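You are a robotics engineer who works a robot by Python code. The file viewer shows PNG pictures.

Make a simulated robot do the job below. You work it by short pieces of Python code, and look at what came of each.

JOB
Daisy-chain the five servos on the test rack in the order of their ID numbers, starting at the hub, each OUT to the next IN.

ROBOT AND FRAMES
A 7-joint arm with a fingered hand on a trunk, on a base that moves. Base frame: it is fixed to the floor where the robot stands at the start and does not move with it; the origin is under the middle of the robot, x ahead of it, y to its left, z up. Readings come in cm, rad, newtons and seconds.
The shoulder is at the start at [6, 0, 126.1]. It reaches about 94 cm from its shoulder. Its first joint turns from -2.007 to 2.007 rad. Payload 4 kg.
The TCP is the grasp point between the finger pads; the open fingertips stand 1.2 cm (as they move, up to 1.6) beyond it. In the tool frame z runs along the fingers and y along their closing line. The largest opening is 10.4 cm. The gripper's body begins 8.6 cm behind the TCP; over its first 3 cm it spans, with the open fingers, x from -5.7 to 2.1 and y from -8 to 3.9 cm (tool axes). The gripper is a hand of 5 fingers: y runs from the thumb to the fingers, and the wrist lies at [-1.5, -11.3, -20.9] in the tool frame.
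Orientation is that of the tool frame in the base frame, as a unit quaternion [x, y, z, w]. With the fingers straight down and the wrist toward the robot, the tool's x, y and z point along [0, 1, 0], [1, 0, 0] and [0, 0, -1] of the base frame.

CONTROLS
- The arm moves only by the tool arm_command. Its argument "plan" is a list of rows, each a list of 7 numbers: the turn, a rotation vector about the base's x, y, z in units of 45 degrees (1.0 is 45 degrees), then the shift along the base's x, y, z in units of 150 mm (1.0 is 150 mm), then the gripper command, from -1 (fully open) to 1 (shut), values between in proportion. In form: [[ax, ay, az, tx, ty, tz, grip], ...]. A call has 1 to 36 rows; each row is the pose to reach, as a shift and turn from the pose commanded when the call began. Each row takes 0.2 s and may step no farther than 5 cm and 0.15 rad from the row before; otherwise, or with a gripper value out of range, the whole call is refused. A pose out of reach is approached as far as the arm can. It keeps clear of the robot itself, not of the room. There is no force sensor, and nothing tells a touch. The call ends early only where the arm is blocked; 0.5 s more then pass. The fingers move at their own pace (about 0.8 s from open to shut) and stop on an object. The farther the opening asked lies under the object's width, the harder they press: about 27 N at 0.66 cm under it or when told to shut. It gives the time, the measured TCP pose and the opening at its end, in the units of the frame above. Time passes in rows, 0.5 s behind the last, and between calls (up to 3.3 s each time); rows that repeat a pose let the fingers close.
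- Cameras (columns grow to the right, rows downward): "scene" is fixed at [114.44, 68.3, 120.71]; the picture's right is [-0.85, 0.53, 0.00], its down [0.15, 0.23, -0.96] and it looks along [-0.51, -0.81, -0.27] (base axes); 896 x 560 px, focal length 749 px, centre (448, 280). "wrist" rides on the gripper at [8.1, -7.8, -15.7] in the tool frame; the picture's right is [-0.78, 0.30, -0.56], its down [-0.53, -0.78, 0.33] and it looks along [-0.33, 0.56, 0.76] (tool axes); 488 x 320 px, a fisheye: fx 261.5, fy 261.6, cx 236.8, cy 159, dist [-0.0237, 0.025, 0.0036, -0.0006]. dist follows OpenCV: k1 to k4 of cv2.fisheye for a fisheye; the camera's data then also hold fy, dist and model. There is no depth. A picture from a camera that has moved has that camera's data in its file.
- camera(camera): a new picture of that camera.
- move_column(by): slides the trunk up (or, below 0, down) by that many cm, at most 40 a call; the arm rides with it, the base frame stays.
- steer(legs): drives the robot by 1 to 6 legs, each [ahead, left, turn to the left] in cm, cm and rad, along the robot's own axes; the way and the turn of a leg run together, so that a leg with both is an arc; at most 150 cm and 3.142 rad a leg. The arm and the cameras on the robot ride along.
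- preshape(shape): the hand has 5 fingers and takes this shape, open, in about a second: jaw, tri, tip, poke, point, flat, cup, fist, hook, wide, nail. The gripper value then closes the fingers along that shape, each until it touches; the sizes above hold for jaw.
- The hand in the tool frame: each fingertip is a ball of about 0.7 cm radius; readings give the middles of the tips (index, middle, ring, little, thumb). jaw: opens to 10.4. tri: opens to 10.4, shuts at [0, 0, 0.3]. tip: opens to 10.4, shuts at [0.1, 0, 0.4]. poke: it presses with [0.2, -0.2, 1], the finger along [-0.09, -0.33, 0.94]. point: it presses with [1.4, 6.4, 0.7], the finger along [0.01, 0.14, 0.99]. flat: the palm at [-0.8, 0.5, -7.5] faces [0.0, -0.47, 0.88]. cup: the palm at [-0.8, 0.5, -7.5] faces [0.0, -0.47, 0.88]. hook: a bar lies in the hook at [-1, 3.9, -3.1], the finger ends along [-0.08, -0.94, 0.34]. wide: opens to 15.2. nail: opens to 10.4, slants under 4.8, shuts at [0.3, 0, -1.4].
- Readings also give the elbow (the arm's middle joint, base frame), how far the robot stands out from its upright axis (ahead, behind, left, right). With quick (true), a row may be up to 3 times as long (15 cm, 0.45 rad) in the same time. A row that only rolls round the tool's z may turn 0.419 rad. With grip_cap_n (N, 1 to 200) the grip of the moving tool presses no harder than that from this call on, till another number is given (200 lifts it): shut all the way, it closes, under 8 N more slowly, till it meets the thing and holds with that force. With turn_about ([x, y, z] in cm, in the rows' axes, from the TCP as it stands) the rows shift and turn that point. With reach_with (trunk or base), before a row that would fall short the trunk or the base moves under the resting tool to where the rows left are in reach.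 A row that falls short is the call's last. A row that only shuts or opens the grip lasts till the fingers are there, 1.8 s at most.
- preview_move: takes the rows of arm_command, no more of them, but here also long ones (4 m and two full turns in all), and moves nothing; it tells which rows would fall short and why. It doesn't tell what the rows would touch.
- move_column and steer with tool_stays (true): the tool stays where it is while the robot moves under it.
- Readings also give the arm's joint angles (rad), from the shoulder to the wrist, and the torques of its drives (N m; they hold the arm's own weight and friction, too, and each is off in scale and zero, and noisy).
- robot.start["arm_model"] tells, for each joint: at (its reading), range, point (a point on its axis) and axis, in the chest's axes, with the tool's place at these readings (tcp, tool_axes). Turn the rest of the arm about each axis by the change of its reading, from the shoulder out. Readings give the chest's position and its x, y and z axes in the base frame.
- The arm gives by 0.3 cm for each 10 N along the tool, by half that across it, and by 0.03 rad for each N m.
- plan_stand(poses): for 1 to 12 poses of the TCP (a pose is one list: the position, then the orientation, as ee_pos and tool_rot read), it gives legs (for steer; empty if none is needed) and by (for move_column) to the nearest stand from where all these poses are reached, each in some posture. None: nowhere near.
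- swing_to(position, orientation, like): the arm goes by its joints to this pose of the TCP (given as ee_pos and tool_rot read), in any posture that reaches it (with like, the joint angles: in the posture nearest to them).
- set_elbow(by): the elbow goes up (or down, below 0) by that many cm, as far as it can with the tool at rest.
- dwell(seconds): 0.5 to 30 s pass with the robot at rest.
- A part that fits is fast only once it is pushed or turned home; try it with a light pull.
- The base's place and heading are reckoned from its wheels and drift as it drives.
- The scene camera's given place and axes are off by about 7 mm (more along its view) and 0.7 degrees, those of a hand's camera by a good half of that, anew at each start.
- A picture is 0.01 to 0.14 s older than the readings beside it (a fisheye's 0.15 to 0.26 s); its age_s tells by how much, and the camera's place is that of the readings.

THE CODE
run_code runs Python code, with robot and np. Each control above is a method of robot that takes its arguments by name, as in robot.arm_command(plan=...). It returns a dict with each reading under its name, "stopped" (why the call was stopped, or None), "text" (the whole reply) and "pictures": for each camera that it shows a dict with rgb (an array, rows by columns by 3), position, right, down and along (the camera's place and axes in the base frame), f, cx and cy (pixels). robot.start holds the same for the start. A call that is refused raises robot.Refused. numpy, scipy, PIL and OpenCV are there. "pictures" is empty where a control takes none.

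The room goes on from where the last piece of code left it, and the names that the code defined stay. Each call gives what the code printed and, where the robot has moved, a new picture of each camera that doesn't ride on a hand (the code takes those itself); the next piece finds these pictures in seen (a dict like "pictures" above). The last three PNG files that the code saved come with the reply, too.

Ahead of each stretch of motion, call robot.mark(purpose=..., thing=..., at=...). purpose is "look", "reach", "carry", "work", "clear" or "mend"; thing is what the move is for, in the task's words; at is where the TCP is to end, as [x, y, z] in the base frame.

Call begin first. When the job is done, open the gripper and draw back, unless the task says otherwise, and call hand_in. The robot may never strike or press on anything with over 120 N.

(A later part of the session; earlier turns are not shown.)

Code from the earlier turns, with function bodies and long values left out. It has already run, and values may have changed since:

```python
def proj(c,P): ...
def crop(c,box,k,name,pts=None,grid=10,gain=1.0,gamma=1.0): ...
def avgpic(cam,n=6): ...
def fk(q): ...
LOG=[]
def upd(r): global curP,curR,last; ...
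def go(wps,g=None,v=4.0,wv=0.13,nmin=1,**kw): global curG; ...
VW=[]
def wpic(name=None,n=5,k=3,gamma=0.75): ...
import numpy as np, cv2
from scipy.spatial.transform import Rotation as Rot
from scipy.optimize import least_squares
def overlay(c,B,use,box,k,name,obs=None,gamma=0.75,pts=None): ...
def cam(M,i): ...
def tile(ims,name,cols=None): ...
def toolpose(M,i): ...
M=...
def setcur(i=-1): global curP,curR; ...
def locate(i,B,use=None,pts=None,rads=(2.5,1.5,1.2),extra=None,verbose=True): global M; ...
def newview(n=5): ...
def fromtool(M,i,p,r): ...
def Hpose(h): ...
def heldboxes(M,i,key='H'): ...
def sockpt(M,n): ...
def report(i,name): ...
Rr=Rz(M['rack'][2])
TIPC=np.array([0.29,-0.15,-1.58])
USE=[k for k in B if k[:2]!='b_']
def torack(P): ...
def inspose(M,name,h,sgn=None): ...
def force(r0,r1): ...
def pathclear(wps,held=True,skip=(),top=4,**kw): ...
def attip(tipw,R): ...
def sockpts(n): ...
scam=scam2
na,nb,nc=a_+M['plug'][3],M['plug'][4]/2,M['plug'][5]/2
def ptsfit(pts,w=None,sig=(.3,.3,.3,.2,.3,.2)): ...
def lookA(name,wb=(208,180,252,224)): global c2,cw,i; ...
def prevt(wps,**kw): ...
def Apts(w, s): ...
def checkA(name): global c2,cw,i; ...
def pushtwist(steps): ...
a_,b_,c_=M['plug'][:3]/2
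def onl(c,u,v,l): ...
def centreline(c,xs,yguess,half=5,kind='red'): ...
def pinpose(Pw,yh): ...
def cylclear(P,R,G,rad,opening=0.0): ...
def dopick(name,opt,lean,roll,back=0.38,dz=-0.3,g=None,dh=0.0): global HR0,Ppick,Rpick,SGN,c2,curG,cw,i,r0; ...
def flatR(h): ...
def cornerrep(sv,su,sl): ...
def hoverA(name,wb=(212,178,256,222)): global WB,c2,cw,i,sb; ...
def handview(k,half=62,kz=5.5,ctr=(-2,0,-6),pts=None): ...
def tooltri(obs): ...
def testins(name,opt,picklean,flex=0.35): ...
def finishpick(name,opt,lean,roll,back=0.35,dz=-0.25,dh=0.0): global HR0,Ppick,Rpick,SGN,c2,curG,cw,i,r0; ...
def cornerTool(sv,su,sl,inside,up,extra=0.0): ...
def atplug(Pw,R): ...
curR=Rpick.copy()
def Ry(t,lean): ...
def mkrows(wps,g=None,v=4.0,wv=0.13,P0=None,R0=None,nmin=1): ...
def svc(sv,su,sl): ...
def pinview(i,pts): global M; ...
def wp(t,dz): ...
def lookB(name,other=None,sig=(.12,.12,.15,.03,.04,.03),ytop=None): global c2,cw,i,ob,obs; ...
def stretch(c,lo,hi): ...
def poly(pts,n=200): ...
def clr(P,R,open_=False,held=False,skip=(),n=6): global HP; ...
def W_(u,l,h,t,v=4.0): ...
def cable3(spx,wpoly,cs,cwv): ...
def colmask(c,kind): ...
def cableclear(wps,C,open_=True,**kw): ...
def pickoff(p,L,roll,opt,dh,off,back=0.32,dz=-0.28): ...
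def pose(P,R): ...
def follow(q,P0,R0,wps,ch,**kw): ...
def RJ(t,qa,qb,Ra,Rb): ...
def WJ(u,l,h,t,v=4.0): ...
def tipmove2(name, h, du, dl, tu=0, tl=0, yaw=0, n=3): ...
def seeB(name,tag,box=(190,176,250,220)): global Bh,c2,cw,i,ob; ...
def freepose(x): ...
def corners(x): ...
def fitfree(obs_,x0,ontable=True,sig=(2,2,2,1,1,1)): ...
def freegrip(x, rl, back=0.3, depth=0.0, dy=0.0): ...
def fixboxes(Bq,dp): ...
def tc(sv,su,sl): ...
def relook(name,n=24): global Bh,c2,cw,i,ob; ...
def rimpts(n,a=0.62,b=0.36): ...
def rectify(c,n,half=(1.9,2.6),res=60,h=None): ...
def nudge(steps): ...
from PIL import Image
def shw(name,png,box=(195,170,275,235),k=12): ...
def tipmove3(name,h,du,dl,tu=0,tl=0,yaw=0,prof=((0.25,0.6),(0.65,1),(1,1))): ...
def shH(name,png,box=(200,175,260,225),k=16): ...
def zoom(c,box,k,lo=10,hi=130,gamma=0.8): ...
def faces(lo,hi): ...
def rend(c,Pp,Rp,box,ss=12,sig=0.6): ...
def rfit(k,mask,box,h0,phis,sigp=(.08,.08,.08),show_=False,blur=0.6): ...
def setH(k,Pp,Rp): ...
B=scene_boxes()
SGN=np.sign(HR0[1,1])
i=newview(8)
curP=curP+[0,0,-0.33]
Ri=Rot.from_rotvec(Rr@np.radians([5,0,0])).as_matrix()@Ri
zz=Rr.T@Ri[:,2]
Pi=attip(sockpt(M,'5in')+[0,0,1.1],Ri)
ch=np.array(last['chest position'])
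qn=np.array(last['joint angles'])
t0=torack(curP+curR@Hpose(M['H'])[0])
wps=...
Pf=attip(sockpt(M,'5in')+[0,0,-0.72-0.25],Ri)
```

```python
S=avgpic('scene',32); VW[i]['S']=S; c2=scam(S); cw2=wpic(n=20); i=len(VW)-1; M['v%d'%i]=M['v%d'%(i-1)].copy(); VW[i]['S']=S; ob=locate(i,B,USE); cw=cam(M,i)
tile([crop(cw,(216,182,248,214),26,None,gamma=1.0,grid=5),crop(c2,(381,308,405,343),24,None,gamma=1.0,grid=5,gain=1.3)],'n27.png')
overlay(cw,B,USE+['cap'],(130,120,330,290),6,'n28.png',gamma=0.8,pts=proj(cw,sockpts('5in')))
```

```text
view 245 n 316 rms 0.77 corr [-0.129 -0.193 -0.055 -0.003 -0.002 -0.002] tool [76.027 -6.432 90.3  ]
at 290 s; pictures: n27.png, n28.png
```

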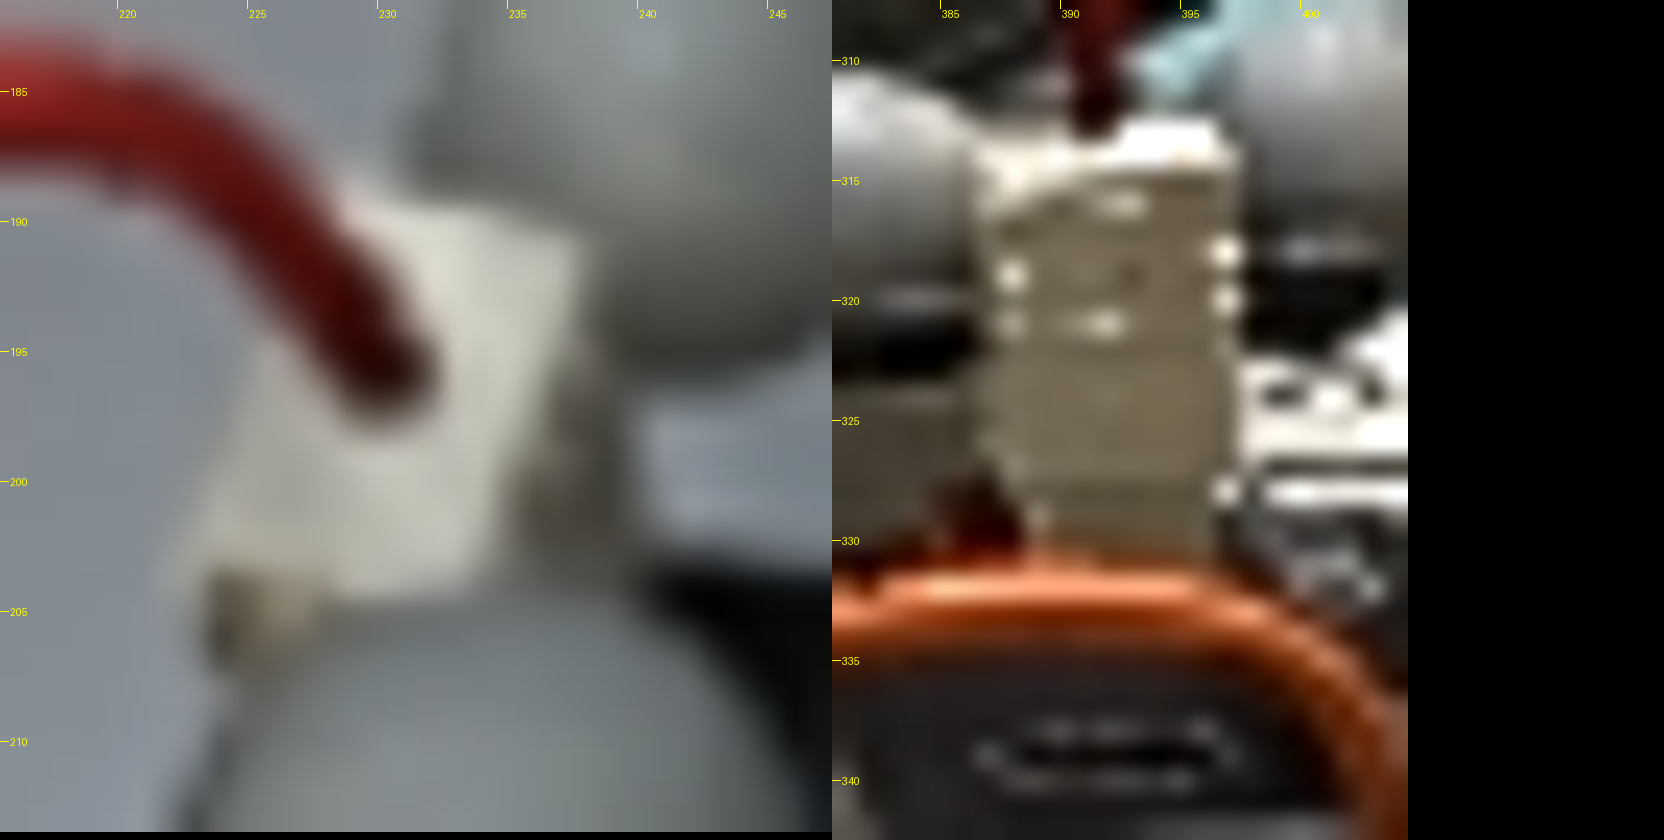

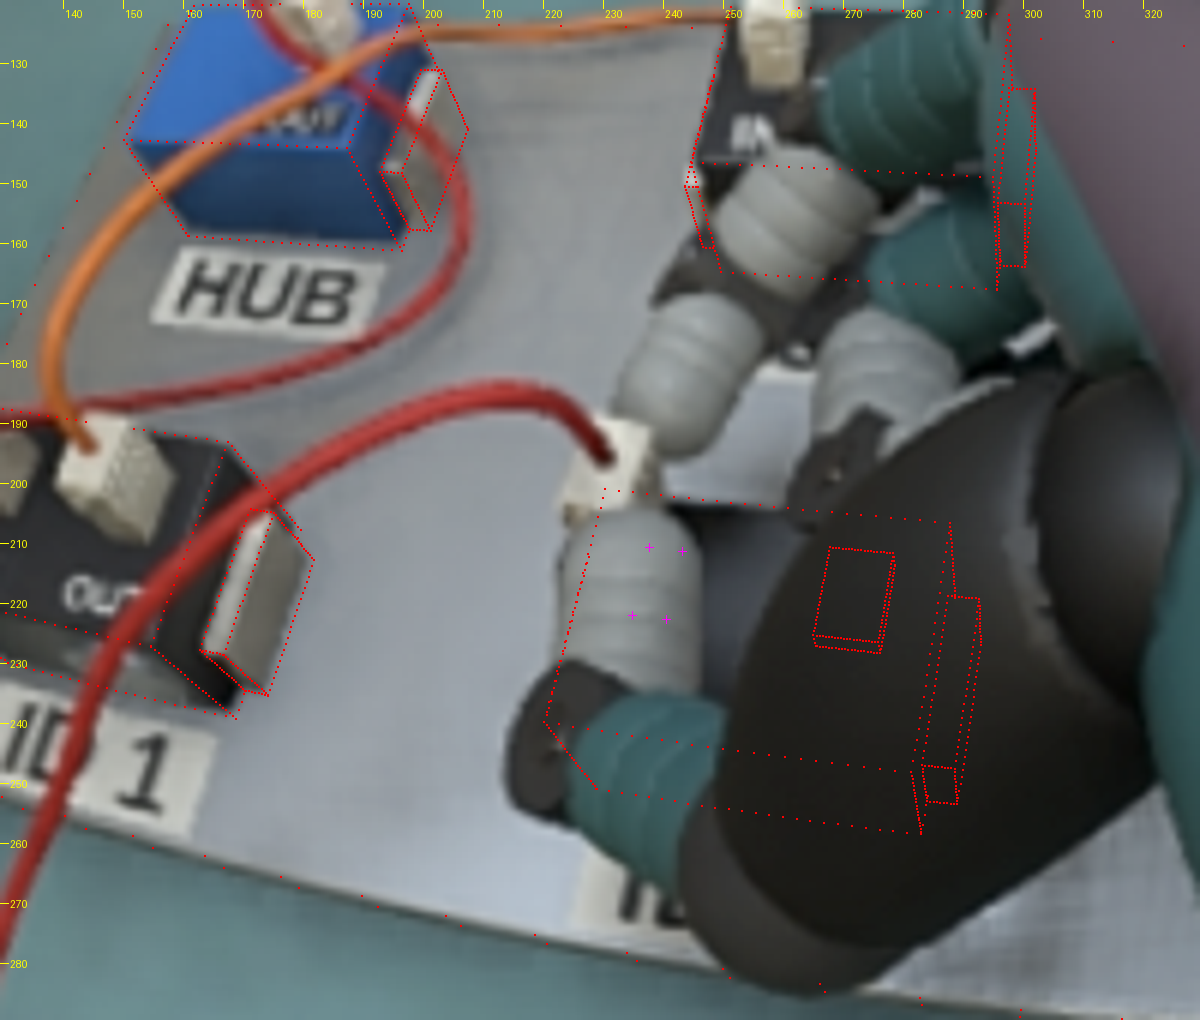

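```python
def ptsfit2(pts,sig=(.3,.3,.3,.2,.3,.2)):
    h0=M['H'].copy()
    def f(h):
        o=[]
        for (c,pl,px,ww) in pts:
            Pp_,Rp_=fromtool(M,i,*Hpose(h)); o.append(np.array(ww)*(proj(c,Pp_+Rp_@np.array(pl))[0]-px)/0.3)
        return np.r_[np.concatenate(o),(h-h0)/sig]
    s=least_squares(f,h0); M['H']=s.x; p_,r_=Hpose(s.x)
    print('H',s.x[:3],np.degrees(s.x[3:]).round(1),'res',(s.fun[:-6]*.3).round(1),'pinch',r_.T@(TIPC-p_))
sy=SGN
pts=[(cw,[-a_,sy*b_,-c_],(228.5,188.4),(.7,.7)),(cw,[-a_,sy*b_,c_],(238.4,190.4),(1,1)),(cw,[-a_,-sy*b_,-c_],(223.3,203.3),(.8,1)),(cw,[-a_,-sy*b_,c_],(233.8,205.0),(1,.4)),(cw,[a_,sy*b_,c_],(240.6,200.8),(1,.2)),
 (c2,[-a_,-sy*b_,-c_],(397.3,314.5),(1,1)),(c2,[a_,-sy*b_,-c_],(397.5,327.2),(1,.7)),(c2,[a_+0.35,-sy*nb,-nc],(396.5,330),(1,0)),(c2,[a_+0.35,sy*nb,nc],(388.4,330),(1,0))]
ptsfit2(pts); report(i,'5in'); Bh=heldboxes(M,i)
tile([overlay(cw,Bh,list(Bh),(216,182,248,220),21,None,gamma=1.0),overlay(c2,Bh,list(Bh),(381,308,405,343),23,None,gamma=0.8,pts=proj(c2,sockpts('5in')))],'n29.png')
```

```text
H [ 0.208 -0.113 -0.789] [ 0.5 -2.3  1.5] res [-0.1  0.3 -0.2  0.1  0.1  0.2 -0.1  0.2  0.   0.3 -0.8 -0.5 -0.1 -0.  -0.1 -0.  -0.  -0. ] pinch [-0.639 -0.074  0.469]
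tip - socket (u,l,h) [-0.064  0.133  0.831] axis tilt u,l [-2.1  4.8] yaw -2.0
at 290 s; pictures: n29.png
```

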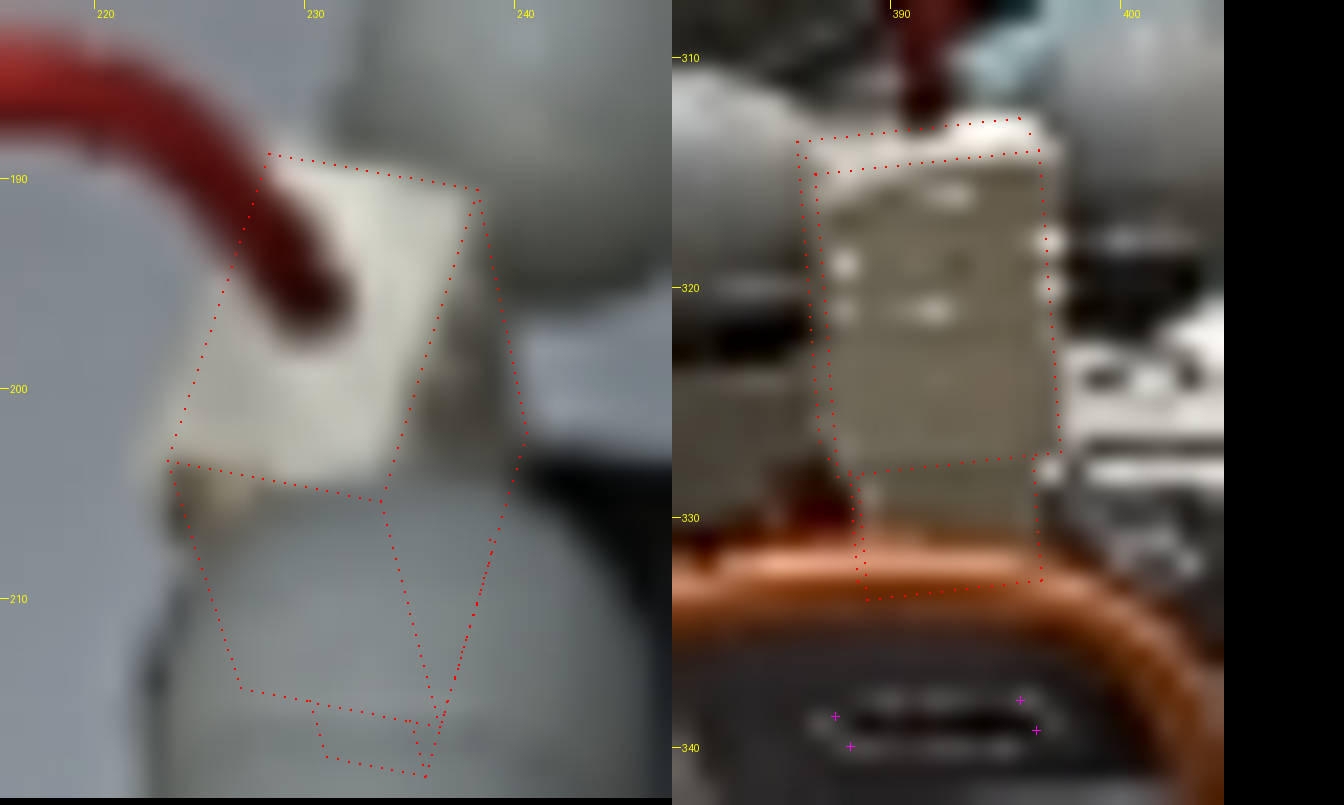

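```python
tipmove2('5in',0.22,0.035,0.0,tu=3,tl=-4,yaw=1.5,n=3)
def lookA(name,png):
    global i,cw,c2,ob,Bh
    i=newview(2); i=newview(16); VW[i]['S']=avgpic('scene',24); ob=locate(i,B,USE); cw=cam(M,i); c2=scam(VW[i]['S']); Bh=heldboxes(M,i); report(i,name)
    a=proj(c2,sockpt(M,name))[0]; sb=(int(a[0]-13),int(a[1]-27),int(a[0]+13),int(a[1]+7))
    tile([overlay(cw,Bh,list(Bh),(216,182,248,220),20,None,gamma=1.0),overlay(c2,Bh,list(Bh),sb,23,None,gamma=0.8,pts=proj(c2,sockpts(name))),crop(c2,sb,23,None,gamma=0.9,gain=1.3,grid=5)],png)
lookA('5in','n30.png')
```

```text
shift [ 0.099 -0.133 -0.611]
t 290.9 stopped None pos [76.19, -6.5, 89.69] rot [0.763, 0.529, 0.316, -0.195] w 0.67 tips [0.22, 1.07, -1.42] [0.22, -1.22, -1.44]
  q [-0.461, 1.778, -1.068, 1.826, -0.288, -1.555, 2.051] tau [-0.69, -15.98, -6.76, 2.18, 1.13, -0.52, -0.09] elbow [56.67, 15.25, 117.52] chest [20.35, 0.16, 124.87]
view 247 n 311 rms 0.91 corr [ 0.003 -0.18  -0.037 -0.004 -0.003 -0.002] tool [76.115 -6.456 89.794]
tip - socket (u,l,h) [0.079 0.078 0.338] axis tilt u,l [0.8 1. ] yaw -0.6
at 291 s; pictures: scene, n30.png
```

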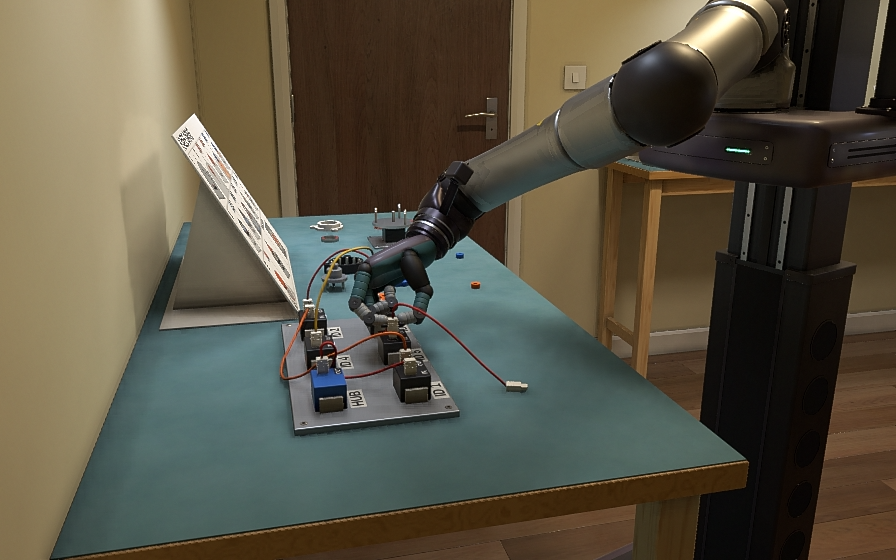

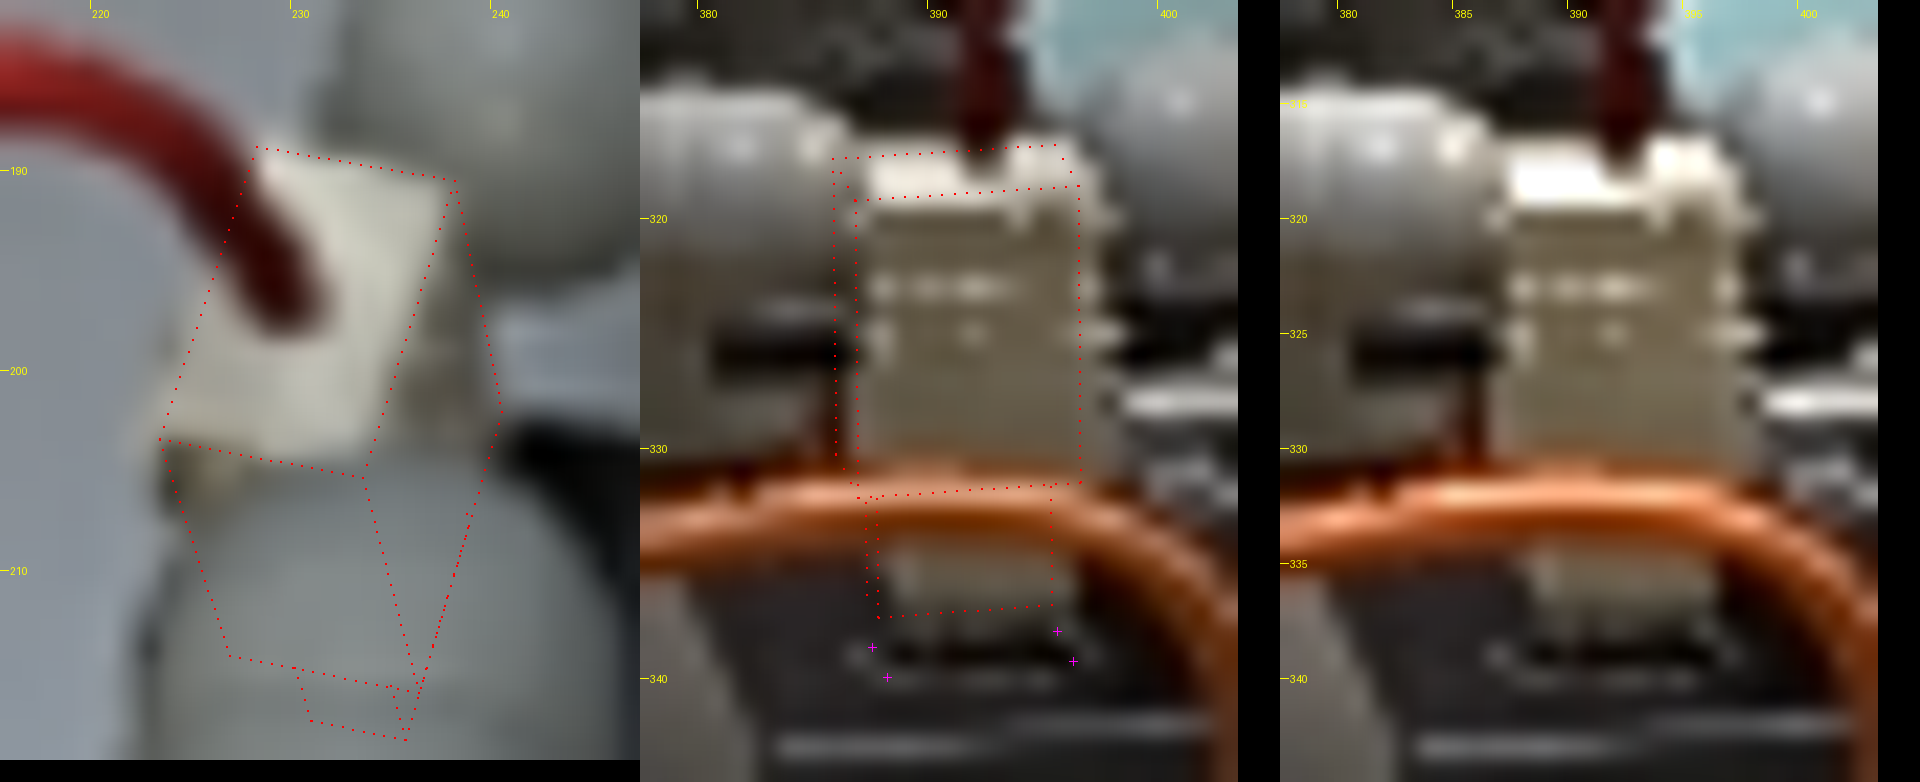

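```python
r0=LOG[-1]
robot.mark(purpose='work',thing='last red cable, plug into ID5 IN',at=[float(x) for x in curP+[0,0,-1.2]])
nudge([(0.05,-0.08,-0.05,0,0),(0.05,-0.08,-0.3,0,0),(0.05,-0.08,-0.55,0,0),(0.05,-0.08,-0.75,0,0)])
print(force(r0,LOG[-1])); lookA('5in','n31.png')
```

```text
t 292.2 stopped None pos [76.02, -6.72, 89.19] rot [0.764, 0.528, 0.316, -0.194] w 0.76 tips [0.22, 1.07, -1.42] [0.25, -1.33, -1.54]
  q [-0.457, 1.798, -1.063, 1.808, -0.269, -1.55, 2.051] tau [-0.97, -14.32, -5.72, 1.15, 0.47, -0.01, -0.15] elbow [56.57, 14.85, 117.15] chest [20.12, 0.18, 124.92]
(array([-2.567, -0.312,  5.807]), np.float64(4.01969362743922))
view 249 n 339 rms 0.83 corr [-0.087 -0.147 -0.027 -0.004  0.    -0.002] tool [76.082 -6.6   89.195]
tip - socket (u,l,h) [ 0.092 -0.069 -0.26 ] axis tilt u,l [0.8 1. ] yaw -0.6
at 292 s; pictures: scene, n31.png
```

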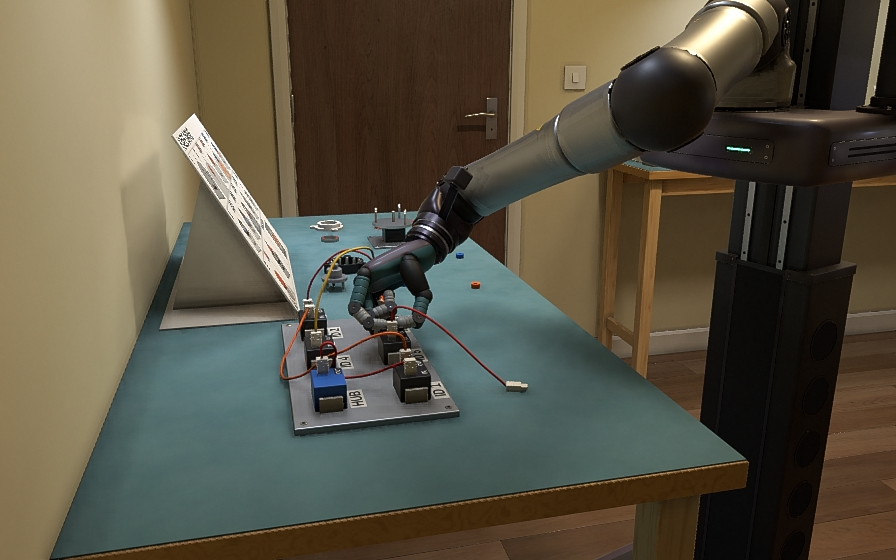

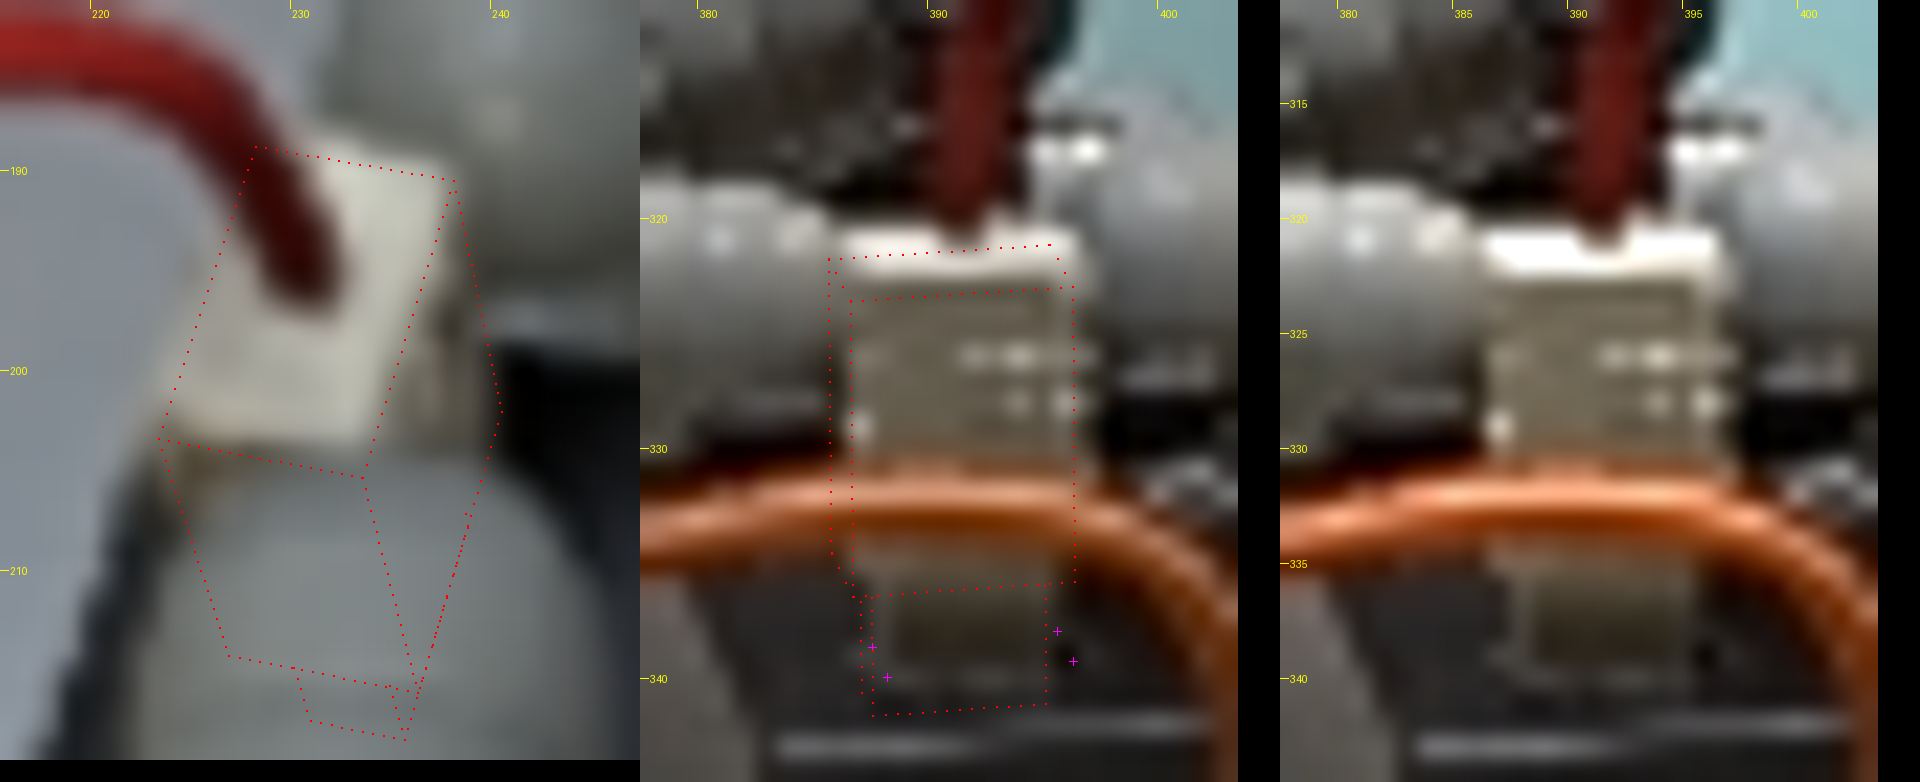

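```python
nudge([(0,0.03,-0.25,0,0),(0,0.06,-0.55,0,0)])
print(force(r0,LOG[-1])); lookA('5in','n32.png')
```

```text
t 292.8 stopped None pos [76.03, -6.72, 89.01] rot [0.762, 0.529, 0.318, -0.193] w 0.76 tips [0.35, 0.92, -1.39] [0.25, -1.33, -1.54]
  q [-0.456, 1.801, -1.059, 1.805, -0.265, -1.548, 2.046] tau [-0.55, -11.26, -3.2, 0.38, -0.59, 0.95, -0.39] elbow [56.57, 14.85, 117.15] chest [20.01, 0.09, 124.99]
(array([-4.686,  0.053, 15.108]), np.float64(11.87142482484994))
view 251 n 333 rms 0.93 corr [-0.115 -0.257 -0.079 -0.005  0.001 -0.   ] tool [76.057 -6.577 89.182]
tip - socket (u,l,h) [ 0.063 -0.054 -0.274] axis tilt u,l [1. 1.] yaw -0.7
at 293 s; pictures: scene, n32.png
```

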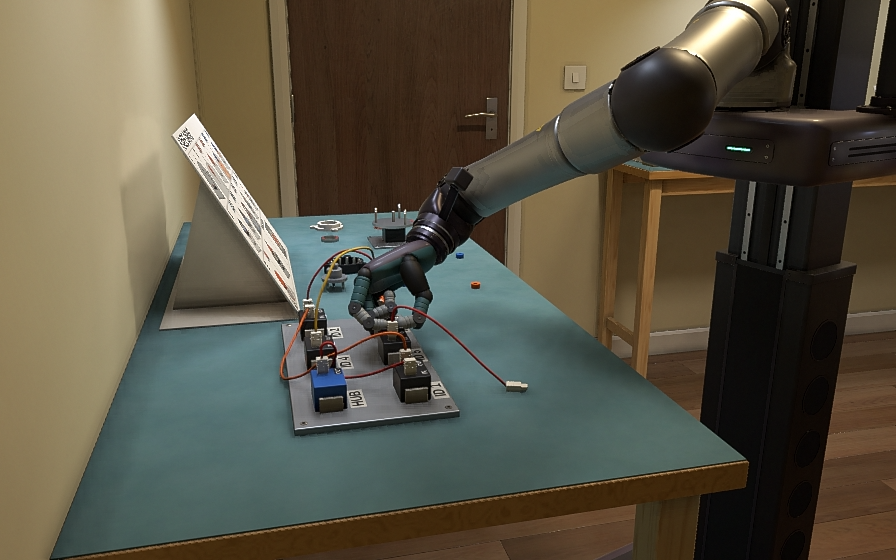

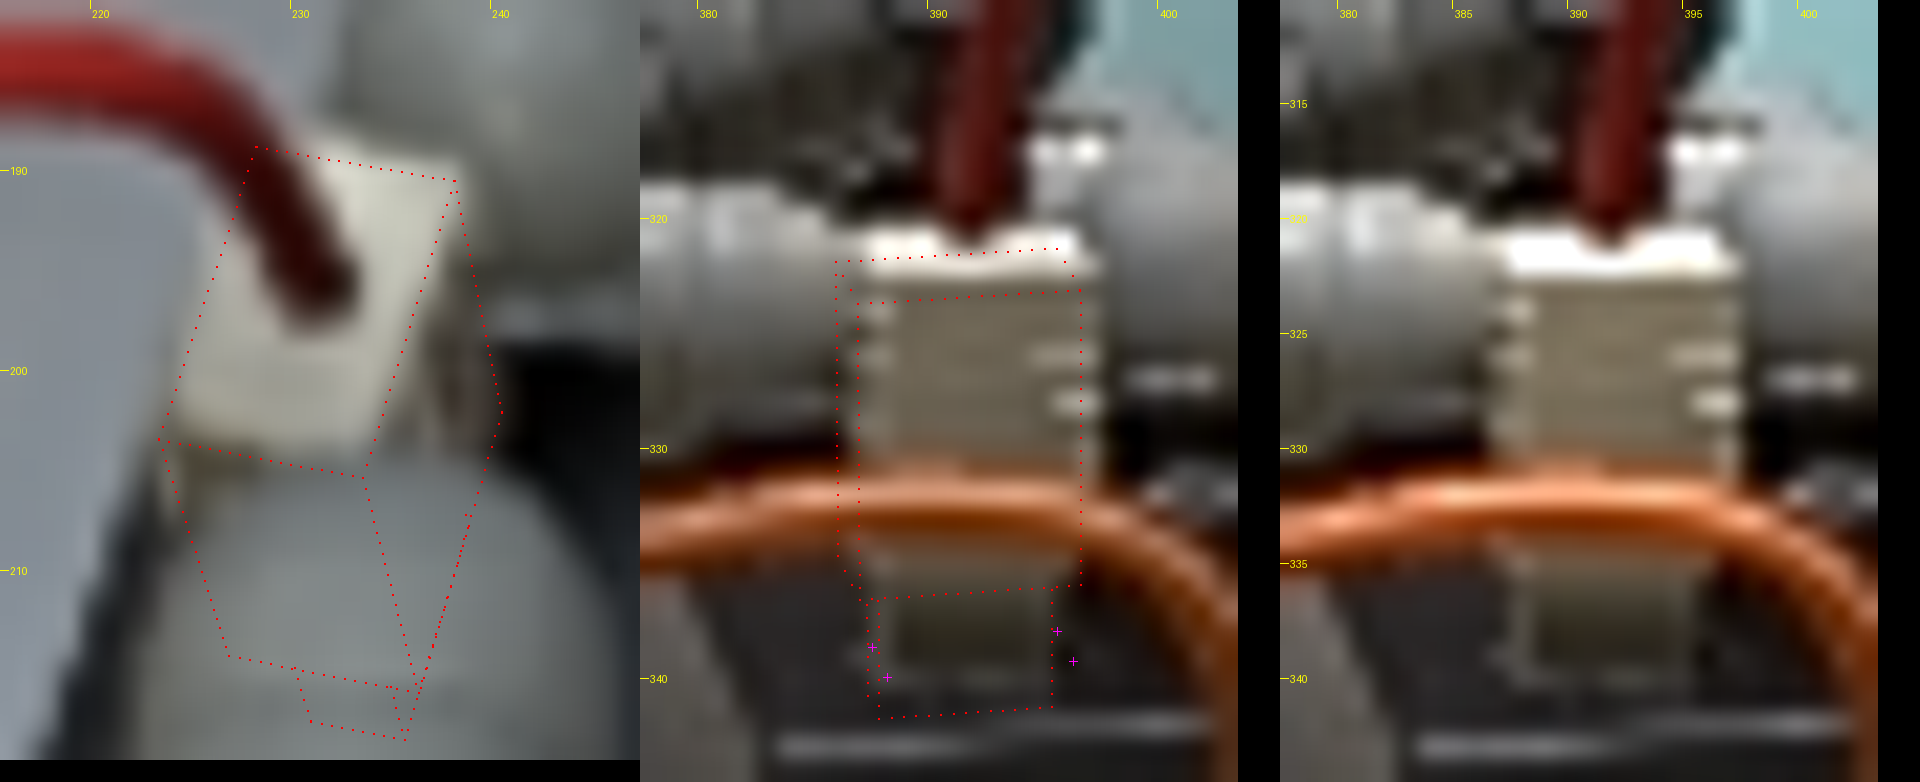

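```python
def wrench(r0,r1):
    q=np.array(r1['joint angles']); P0,R0,_=fk(q); J=[]
    for k in range(7):
        P,R,_=fk(q+np.eye(7)[k]*1e-4); J.append(np.r_[(P-P0)/1e-4/100,Rot.from_matrix(R@R0.T).as_rotvec()/1e-4])
    dt=np.array(r1['joint torques'])-np.array(r0['joint torques']); w=-np.linalg.lstsq(np.array(J),dt,rcond=None)[0]
    return Rr.T@w[:3],Rr.T@w[3:]*100
print(wrench(r0,LOG[-1])); print(wrench(r0,LOG[-2])); print(wrench(LOG[-2],LOG[-1]))
Pt,Rt=toolpose(M,i); print('tip from TCP',Rr.T@(sockpt(M,'5in')-Pt)); print(clr(Pt,Rt,skip=('idx','thumb'),n=6))
tile([crop(cam(M,k),(216,182,248,214),20,None,gamma=1.0,grid=5) for k in (247,249,251)],'n33.png')
tile([crop(scam(VW[k]['S']),(345,255,445,355),7,None,gamma=0.7,grid=10) for k in (247,251)],'n34.png')
```

```text
(array([-4.961,  0.188, 15.367]), array([-65.908, -10.976, -45.562]))
(array([-2.894, -0.33 ,  5.515]), array([-10.059, -26.785, -34.547]))
(array([-2.077,  0.515,  9.836]), array([-55.44 ,  15.504, -10.967]))
tip from TCP [-0.201 -0.3   -0.539]
[('rdip', 0.9, 's5'), ('rpip', 1.1, 's5'), ('mdip', 1.2, 'cap'), ('lmcp', 1.4, 'b_3in'), ('dip', 1.8, 's5'), ('ldip', 1.9, 's5')]
at 293 s; pictures: n33.png, n34.png
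```

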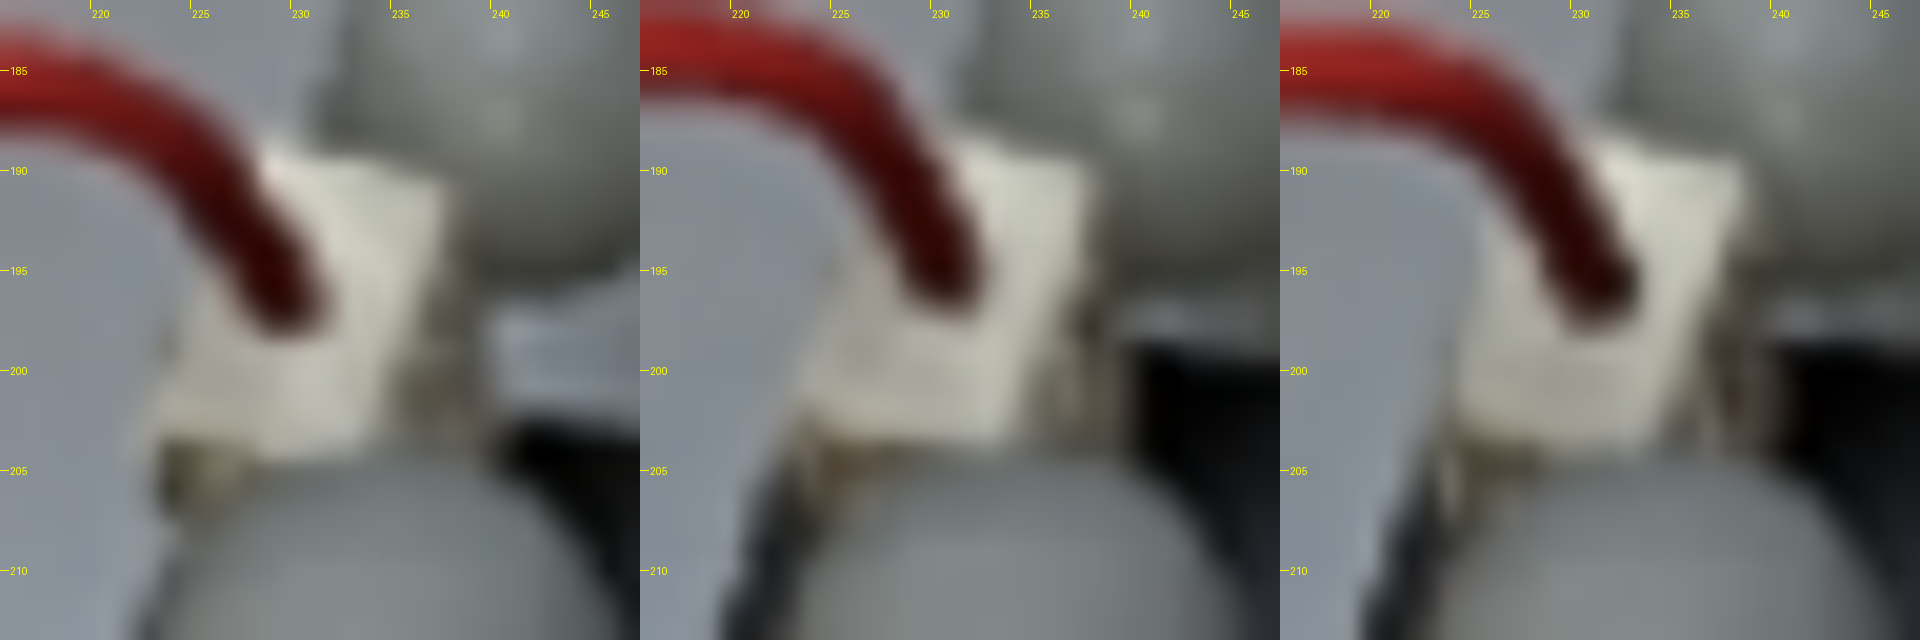

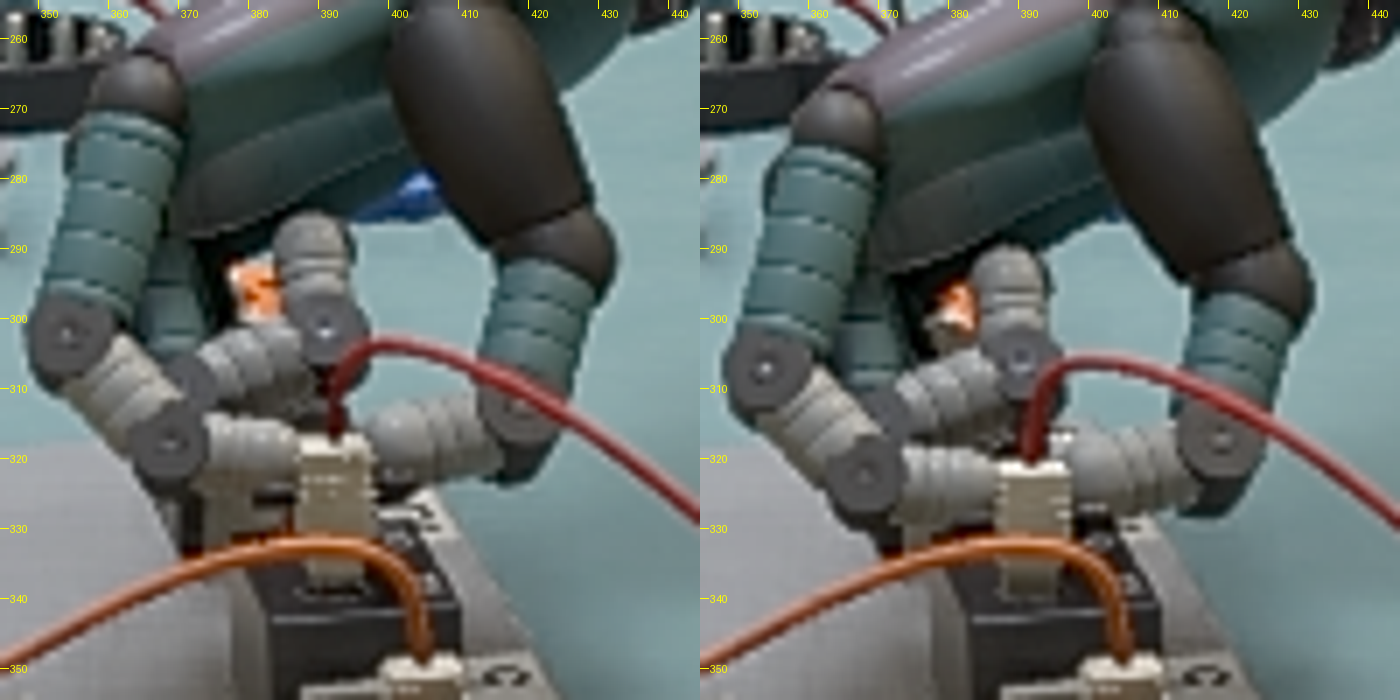

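```python
for n,k1 in (('2in',65),('3in',93),('3out',116)):
    print(n)
    for k in range(k1-5,k1+3):
        e=LOG[k]; R=Rot.from_quat(e['tool_rot']).as_matrix(); pin=Rr.T@(np.array(e['ee_pos'])+R@TIPC-sockpt(M,n)); w=wrench(LOG[k-1],e)
        print('  ',k,pin.round(2),'w',e['gripper_width'],w[0].round(1),w[1].round(0))
for k in range(len(LOG)-4,len(LOG)):
    e=LOG[k]; R=Rot.from_quat(e['tool_rot']).as_matrix(); pin=Rr.T@(np.array(e['ee_pos'])+R@TIPC-sockpt(M,'5in')); w=wrench(LOG[k-1],e)
    print('  ',k,pin.round(2),'w',e['gripper_width'],w[0].round(1),w[1].round(0),np.array(e['fingertips']).round(2).tolist())
Image.fromarray(np.clip((cw['rgb']/255.)**0.7*255,0,255).astype(np.uint8)).resize((1464,960),Image.LANCZOS).save('n35.png')
```

```text
2in
   60 [12.23 34.6  -2.6 ] w 2.46 [-4.5 -2.7  7.4] [-13. -31. -34.]
   61 [12.31 34.83 -2.69] w 1.11 [14.   7.4 -1.8] [ 14. 171. 146.]
   62 [12.28 34.55 -2.75] w 0.54 [-8.6 -4.9  5.3] [ -49.  -92. -101.]
   63 [12.32 34.44  0.7 ] w 0.41 [  1.    0.5 -12.7] [ 78. -45.   2.]
   64 [-0.01 -0.6   2.81] w 0.38 [ 8.9 -4.7  2. ] [ 17. 123. 161.]
   65 [-0.01 -0.71  1.92] w 0.38 [-1.5  2.6  3.6] [-100.   29.  -58.]
   66 [ 0.15 -1.05  1.36] w 0.41 [-1.4 -1.3 12. ] [-25.   1.  -3.]
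   67 [ 0.08 -1.03  0.81] w 0.4 [ 1.4 -2.5 -2.5] [10. 16. 27.]
3in
   88 [-2.05  0.89  0.4 ] w 0.92 [ 0.1 -0.2  4.6] [ 84. 129.  17.]
   89 [-2.12  0.9   0.59] w 0.81 [-0.1  0.8 -8.6] [  3. -83.  13.]
   90 [ 0.13 -0.5   2.89] w 0.56 [-1.6 -4.7 -9.3] [42. 26. 63.]
   91 [-0.15 -0.45  2.15] w 0.56 [-0.8  2.1  2.4] [-110.   52.  -42.]
   92 [-0.04 -0.49  1.39] w 0.58 [ 1.9 -1.9  7.7] [102. -62.  46.]
   93 [-0.09 -0.54  0.99] w 0.59 [-4.6 -0.1  8. ] [-95.  20. -55.]
   94 [-0.17 -2.14  4.51] w 2.41 [  1.    2.6 -15.1] [-19.  -8. -59.]
   95 [-13.16   7.7    3.61] w 2.41 [-0.6  1.1 -2.1] [60. 43. -5.]
3out
   111 [-8.44 -2.68 -2.8 ] w 2.04 [1.6 1.9 7.7] [-117. -123.    1.]
   112 [-8.4  -2.66 -2.83] w 1.25 [ 2.8 -0.6  4.6] [128. 183. -58.]
   113 [-8.44 -2.73 -2.76] w 0.97 [-0.9 -1.8 -0.8] [ -7. -19.   5.]
   114 [-0.37 -0.71  3.04] w 0.52 [ -3.3   1.3 -14.3] [ 170. -115.  -33.]
   115 [-0.15 -1.01  2.32] w 0.52 [ 0.  -1.6 -2.4] [11. -3. 33.]
   116 [-0.02 -1.    1.46] w 0.53 [-1.   1.8  8.8] [-88.   2. -85.]
   117 [-0.03 -1.28  1.1 ] w 0.4 [-2.  -1.2  2.4] [-1.  4. 17.]
   118 [-0.03 -1.3   0.75] w 0.42 [-1.4 -1.7  8.2] [-41.  25.   7.]
   160 [-0.17 -0.71  2.8 ] w 0.67 [ -5.2   0.  -11.3] [ 187. -127.  -51.] [[0.22, 1.07, -1.42], [-0.93, -0.16, -5.94], [-2.52, -0.43, -6.49], [-3.73, -0.44, -7.13], [0.22, -1.22, -1.44]]
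   161 [ 0.05 -0.45  2.39] w 0.67 [ 2.6  0.6 -0.3] [26. 32. 13.] [[0.22, 1.07, -1.42], [-0.93, -0.16, -5.94], [-2.52, -0.43, -6.49], [-3.73, -0.44, -7.13], [0.22, -1.22, -1.44]]
   162 [-0.05 -0.71  1.89] w 0.76 [-2.9 -0.3  5.5] [-10. -27. -35.] [[0.22, 1.07, -1.42], [-0.93, -0.16, -5.94], [-2.52, -0.43, -6.49], [-3.73, -0.44, -7.13], [0.25, -1.33, -1.54]]
   163 [-0.04 -0.71  1.7 ] w 0.76 [-2.1  0.5  9.8] [-55.  16. -11.] [[0.35, 0.92, -1.39], [-0.93, -0.16, -5.94], [-2.52, -0.43, -6.49], [-3.73, -0.44, -7.13], [0.25, -1.33, -1.54]]
at 293 s; pictures: n35.png
```

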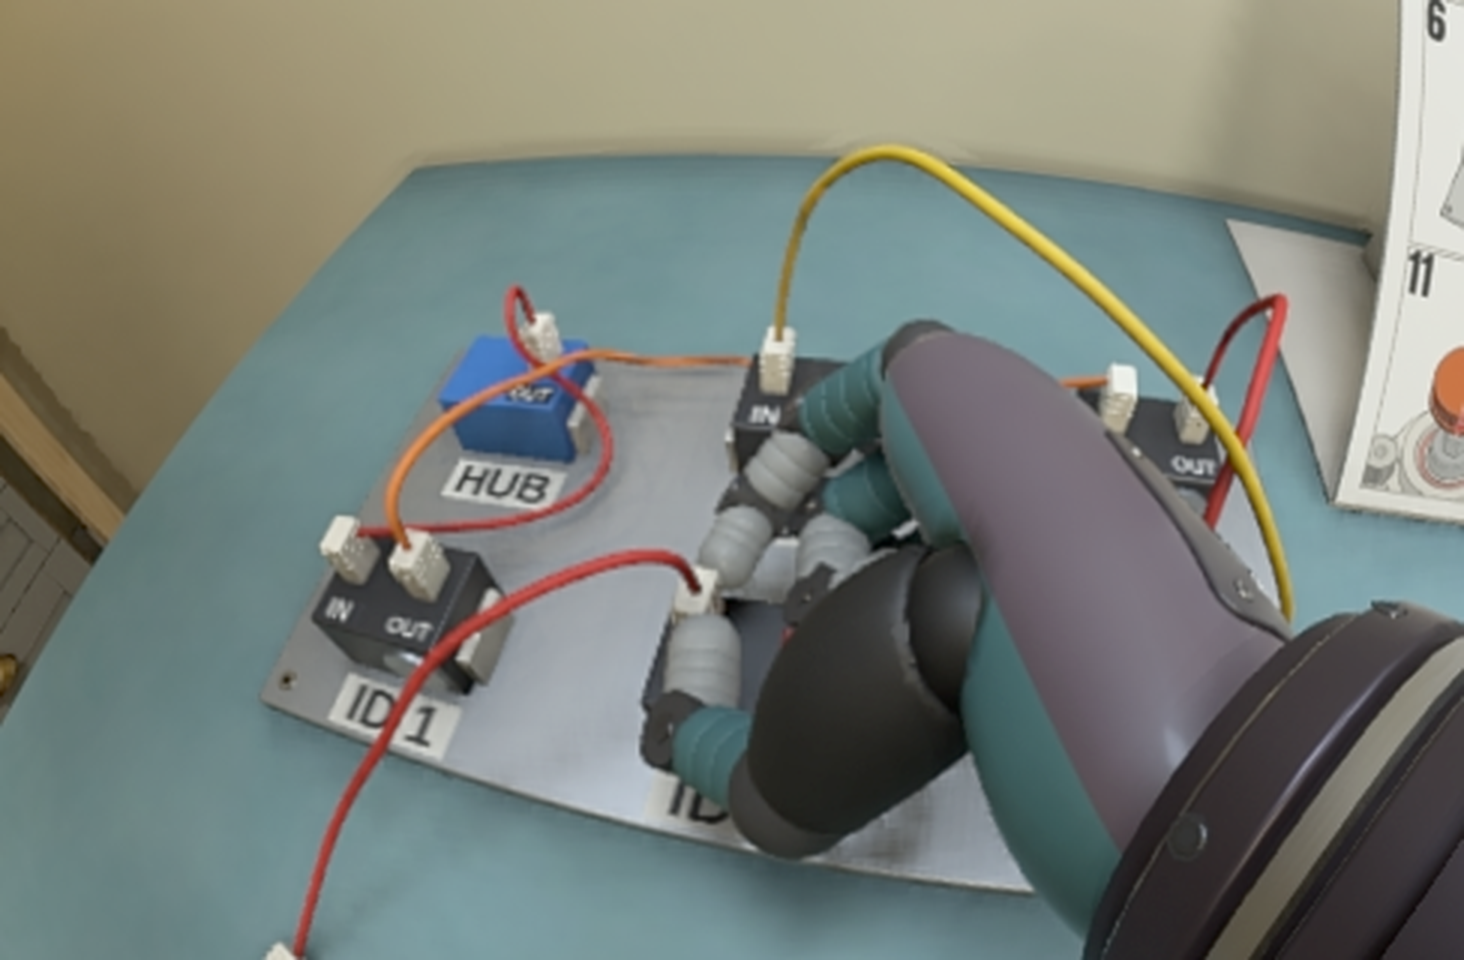

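```python
nudge([(0,0.02,0.3,-1,0),(-0.01,0.1,0.55,-3,0),(-0.01,0.1,0.55,-3,0),(-0.01,0.1,0.3,-3,0),(-0.01,0.1,0.05,-3,0)])
print(force(r0,LOG[-1])); lookA('5in','n36.png')
```

```text
t 294.0 stopped None pos [76.05, -6.71, 88.99] rot [0.769, 0.522, 0.301, -0.213] w 0.81 tips [0.35, 0.92, -1.39] [0.25, -1.33, -1.54]
  q [-0.45, 1.785, -1.079, 1.794, -0.333, -1.534, 2.091] tau [-1.72, -11.2, -2.54, -0.84, -0.63, 0.78, -0.38] elbow [57.09, 14.95, 117.49] chest [19.98, 0.07, 124.99]
(array([-6.873, -2.02 , 17.507]), np.float64(12.587476574135739))
view 253 n 355 rms 0.82 corr [-0.116 -0.113 -0.039 -0.004 -0.    -0.003] tool [76.079 -6.558 89.126]
tip - socket (u,l,h) [ 0.033 -0.032 -0.32 ] axis tilt u,l [-2.2  0.9] yaw -0.6
at 294 s; pictures: scene, n36.png
```

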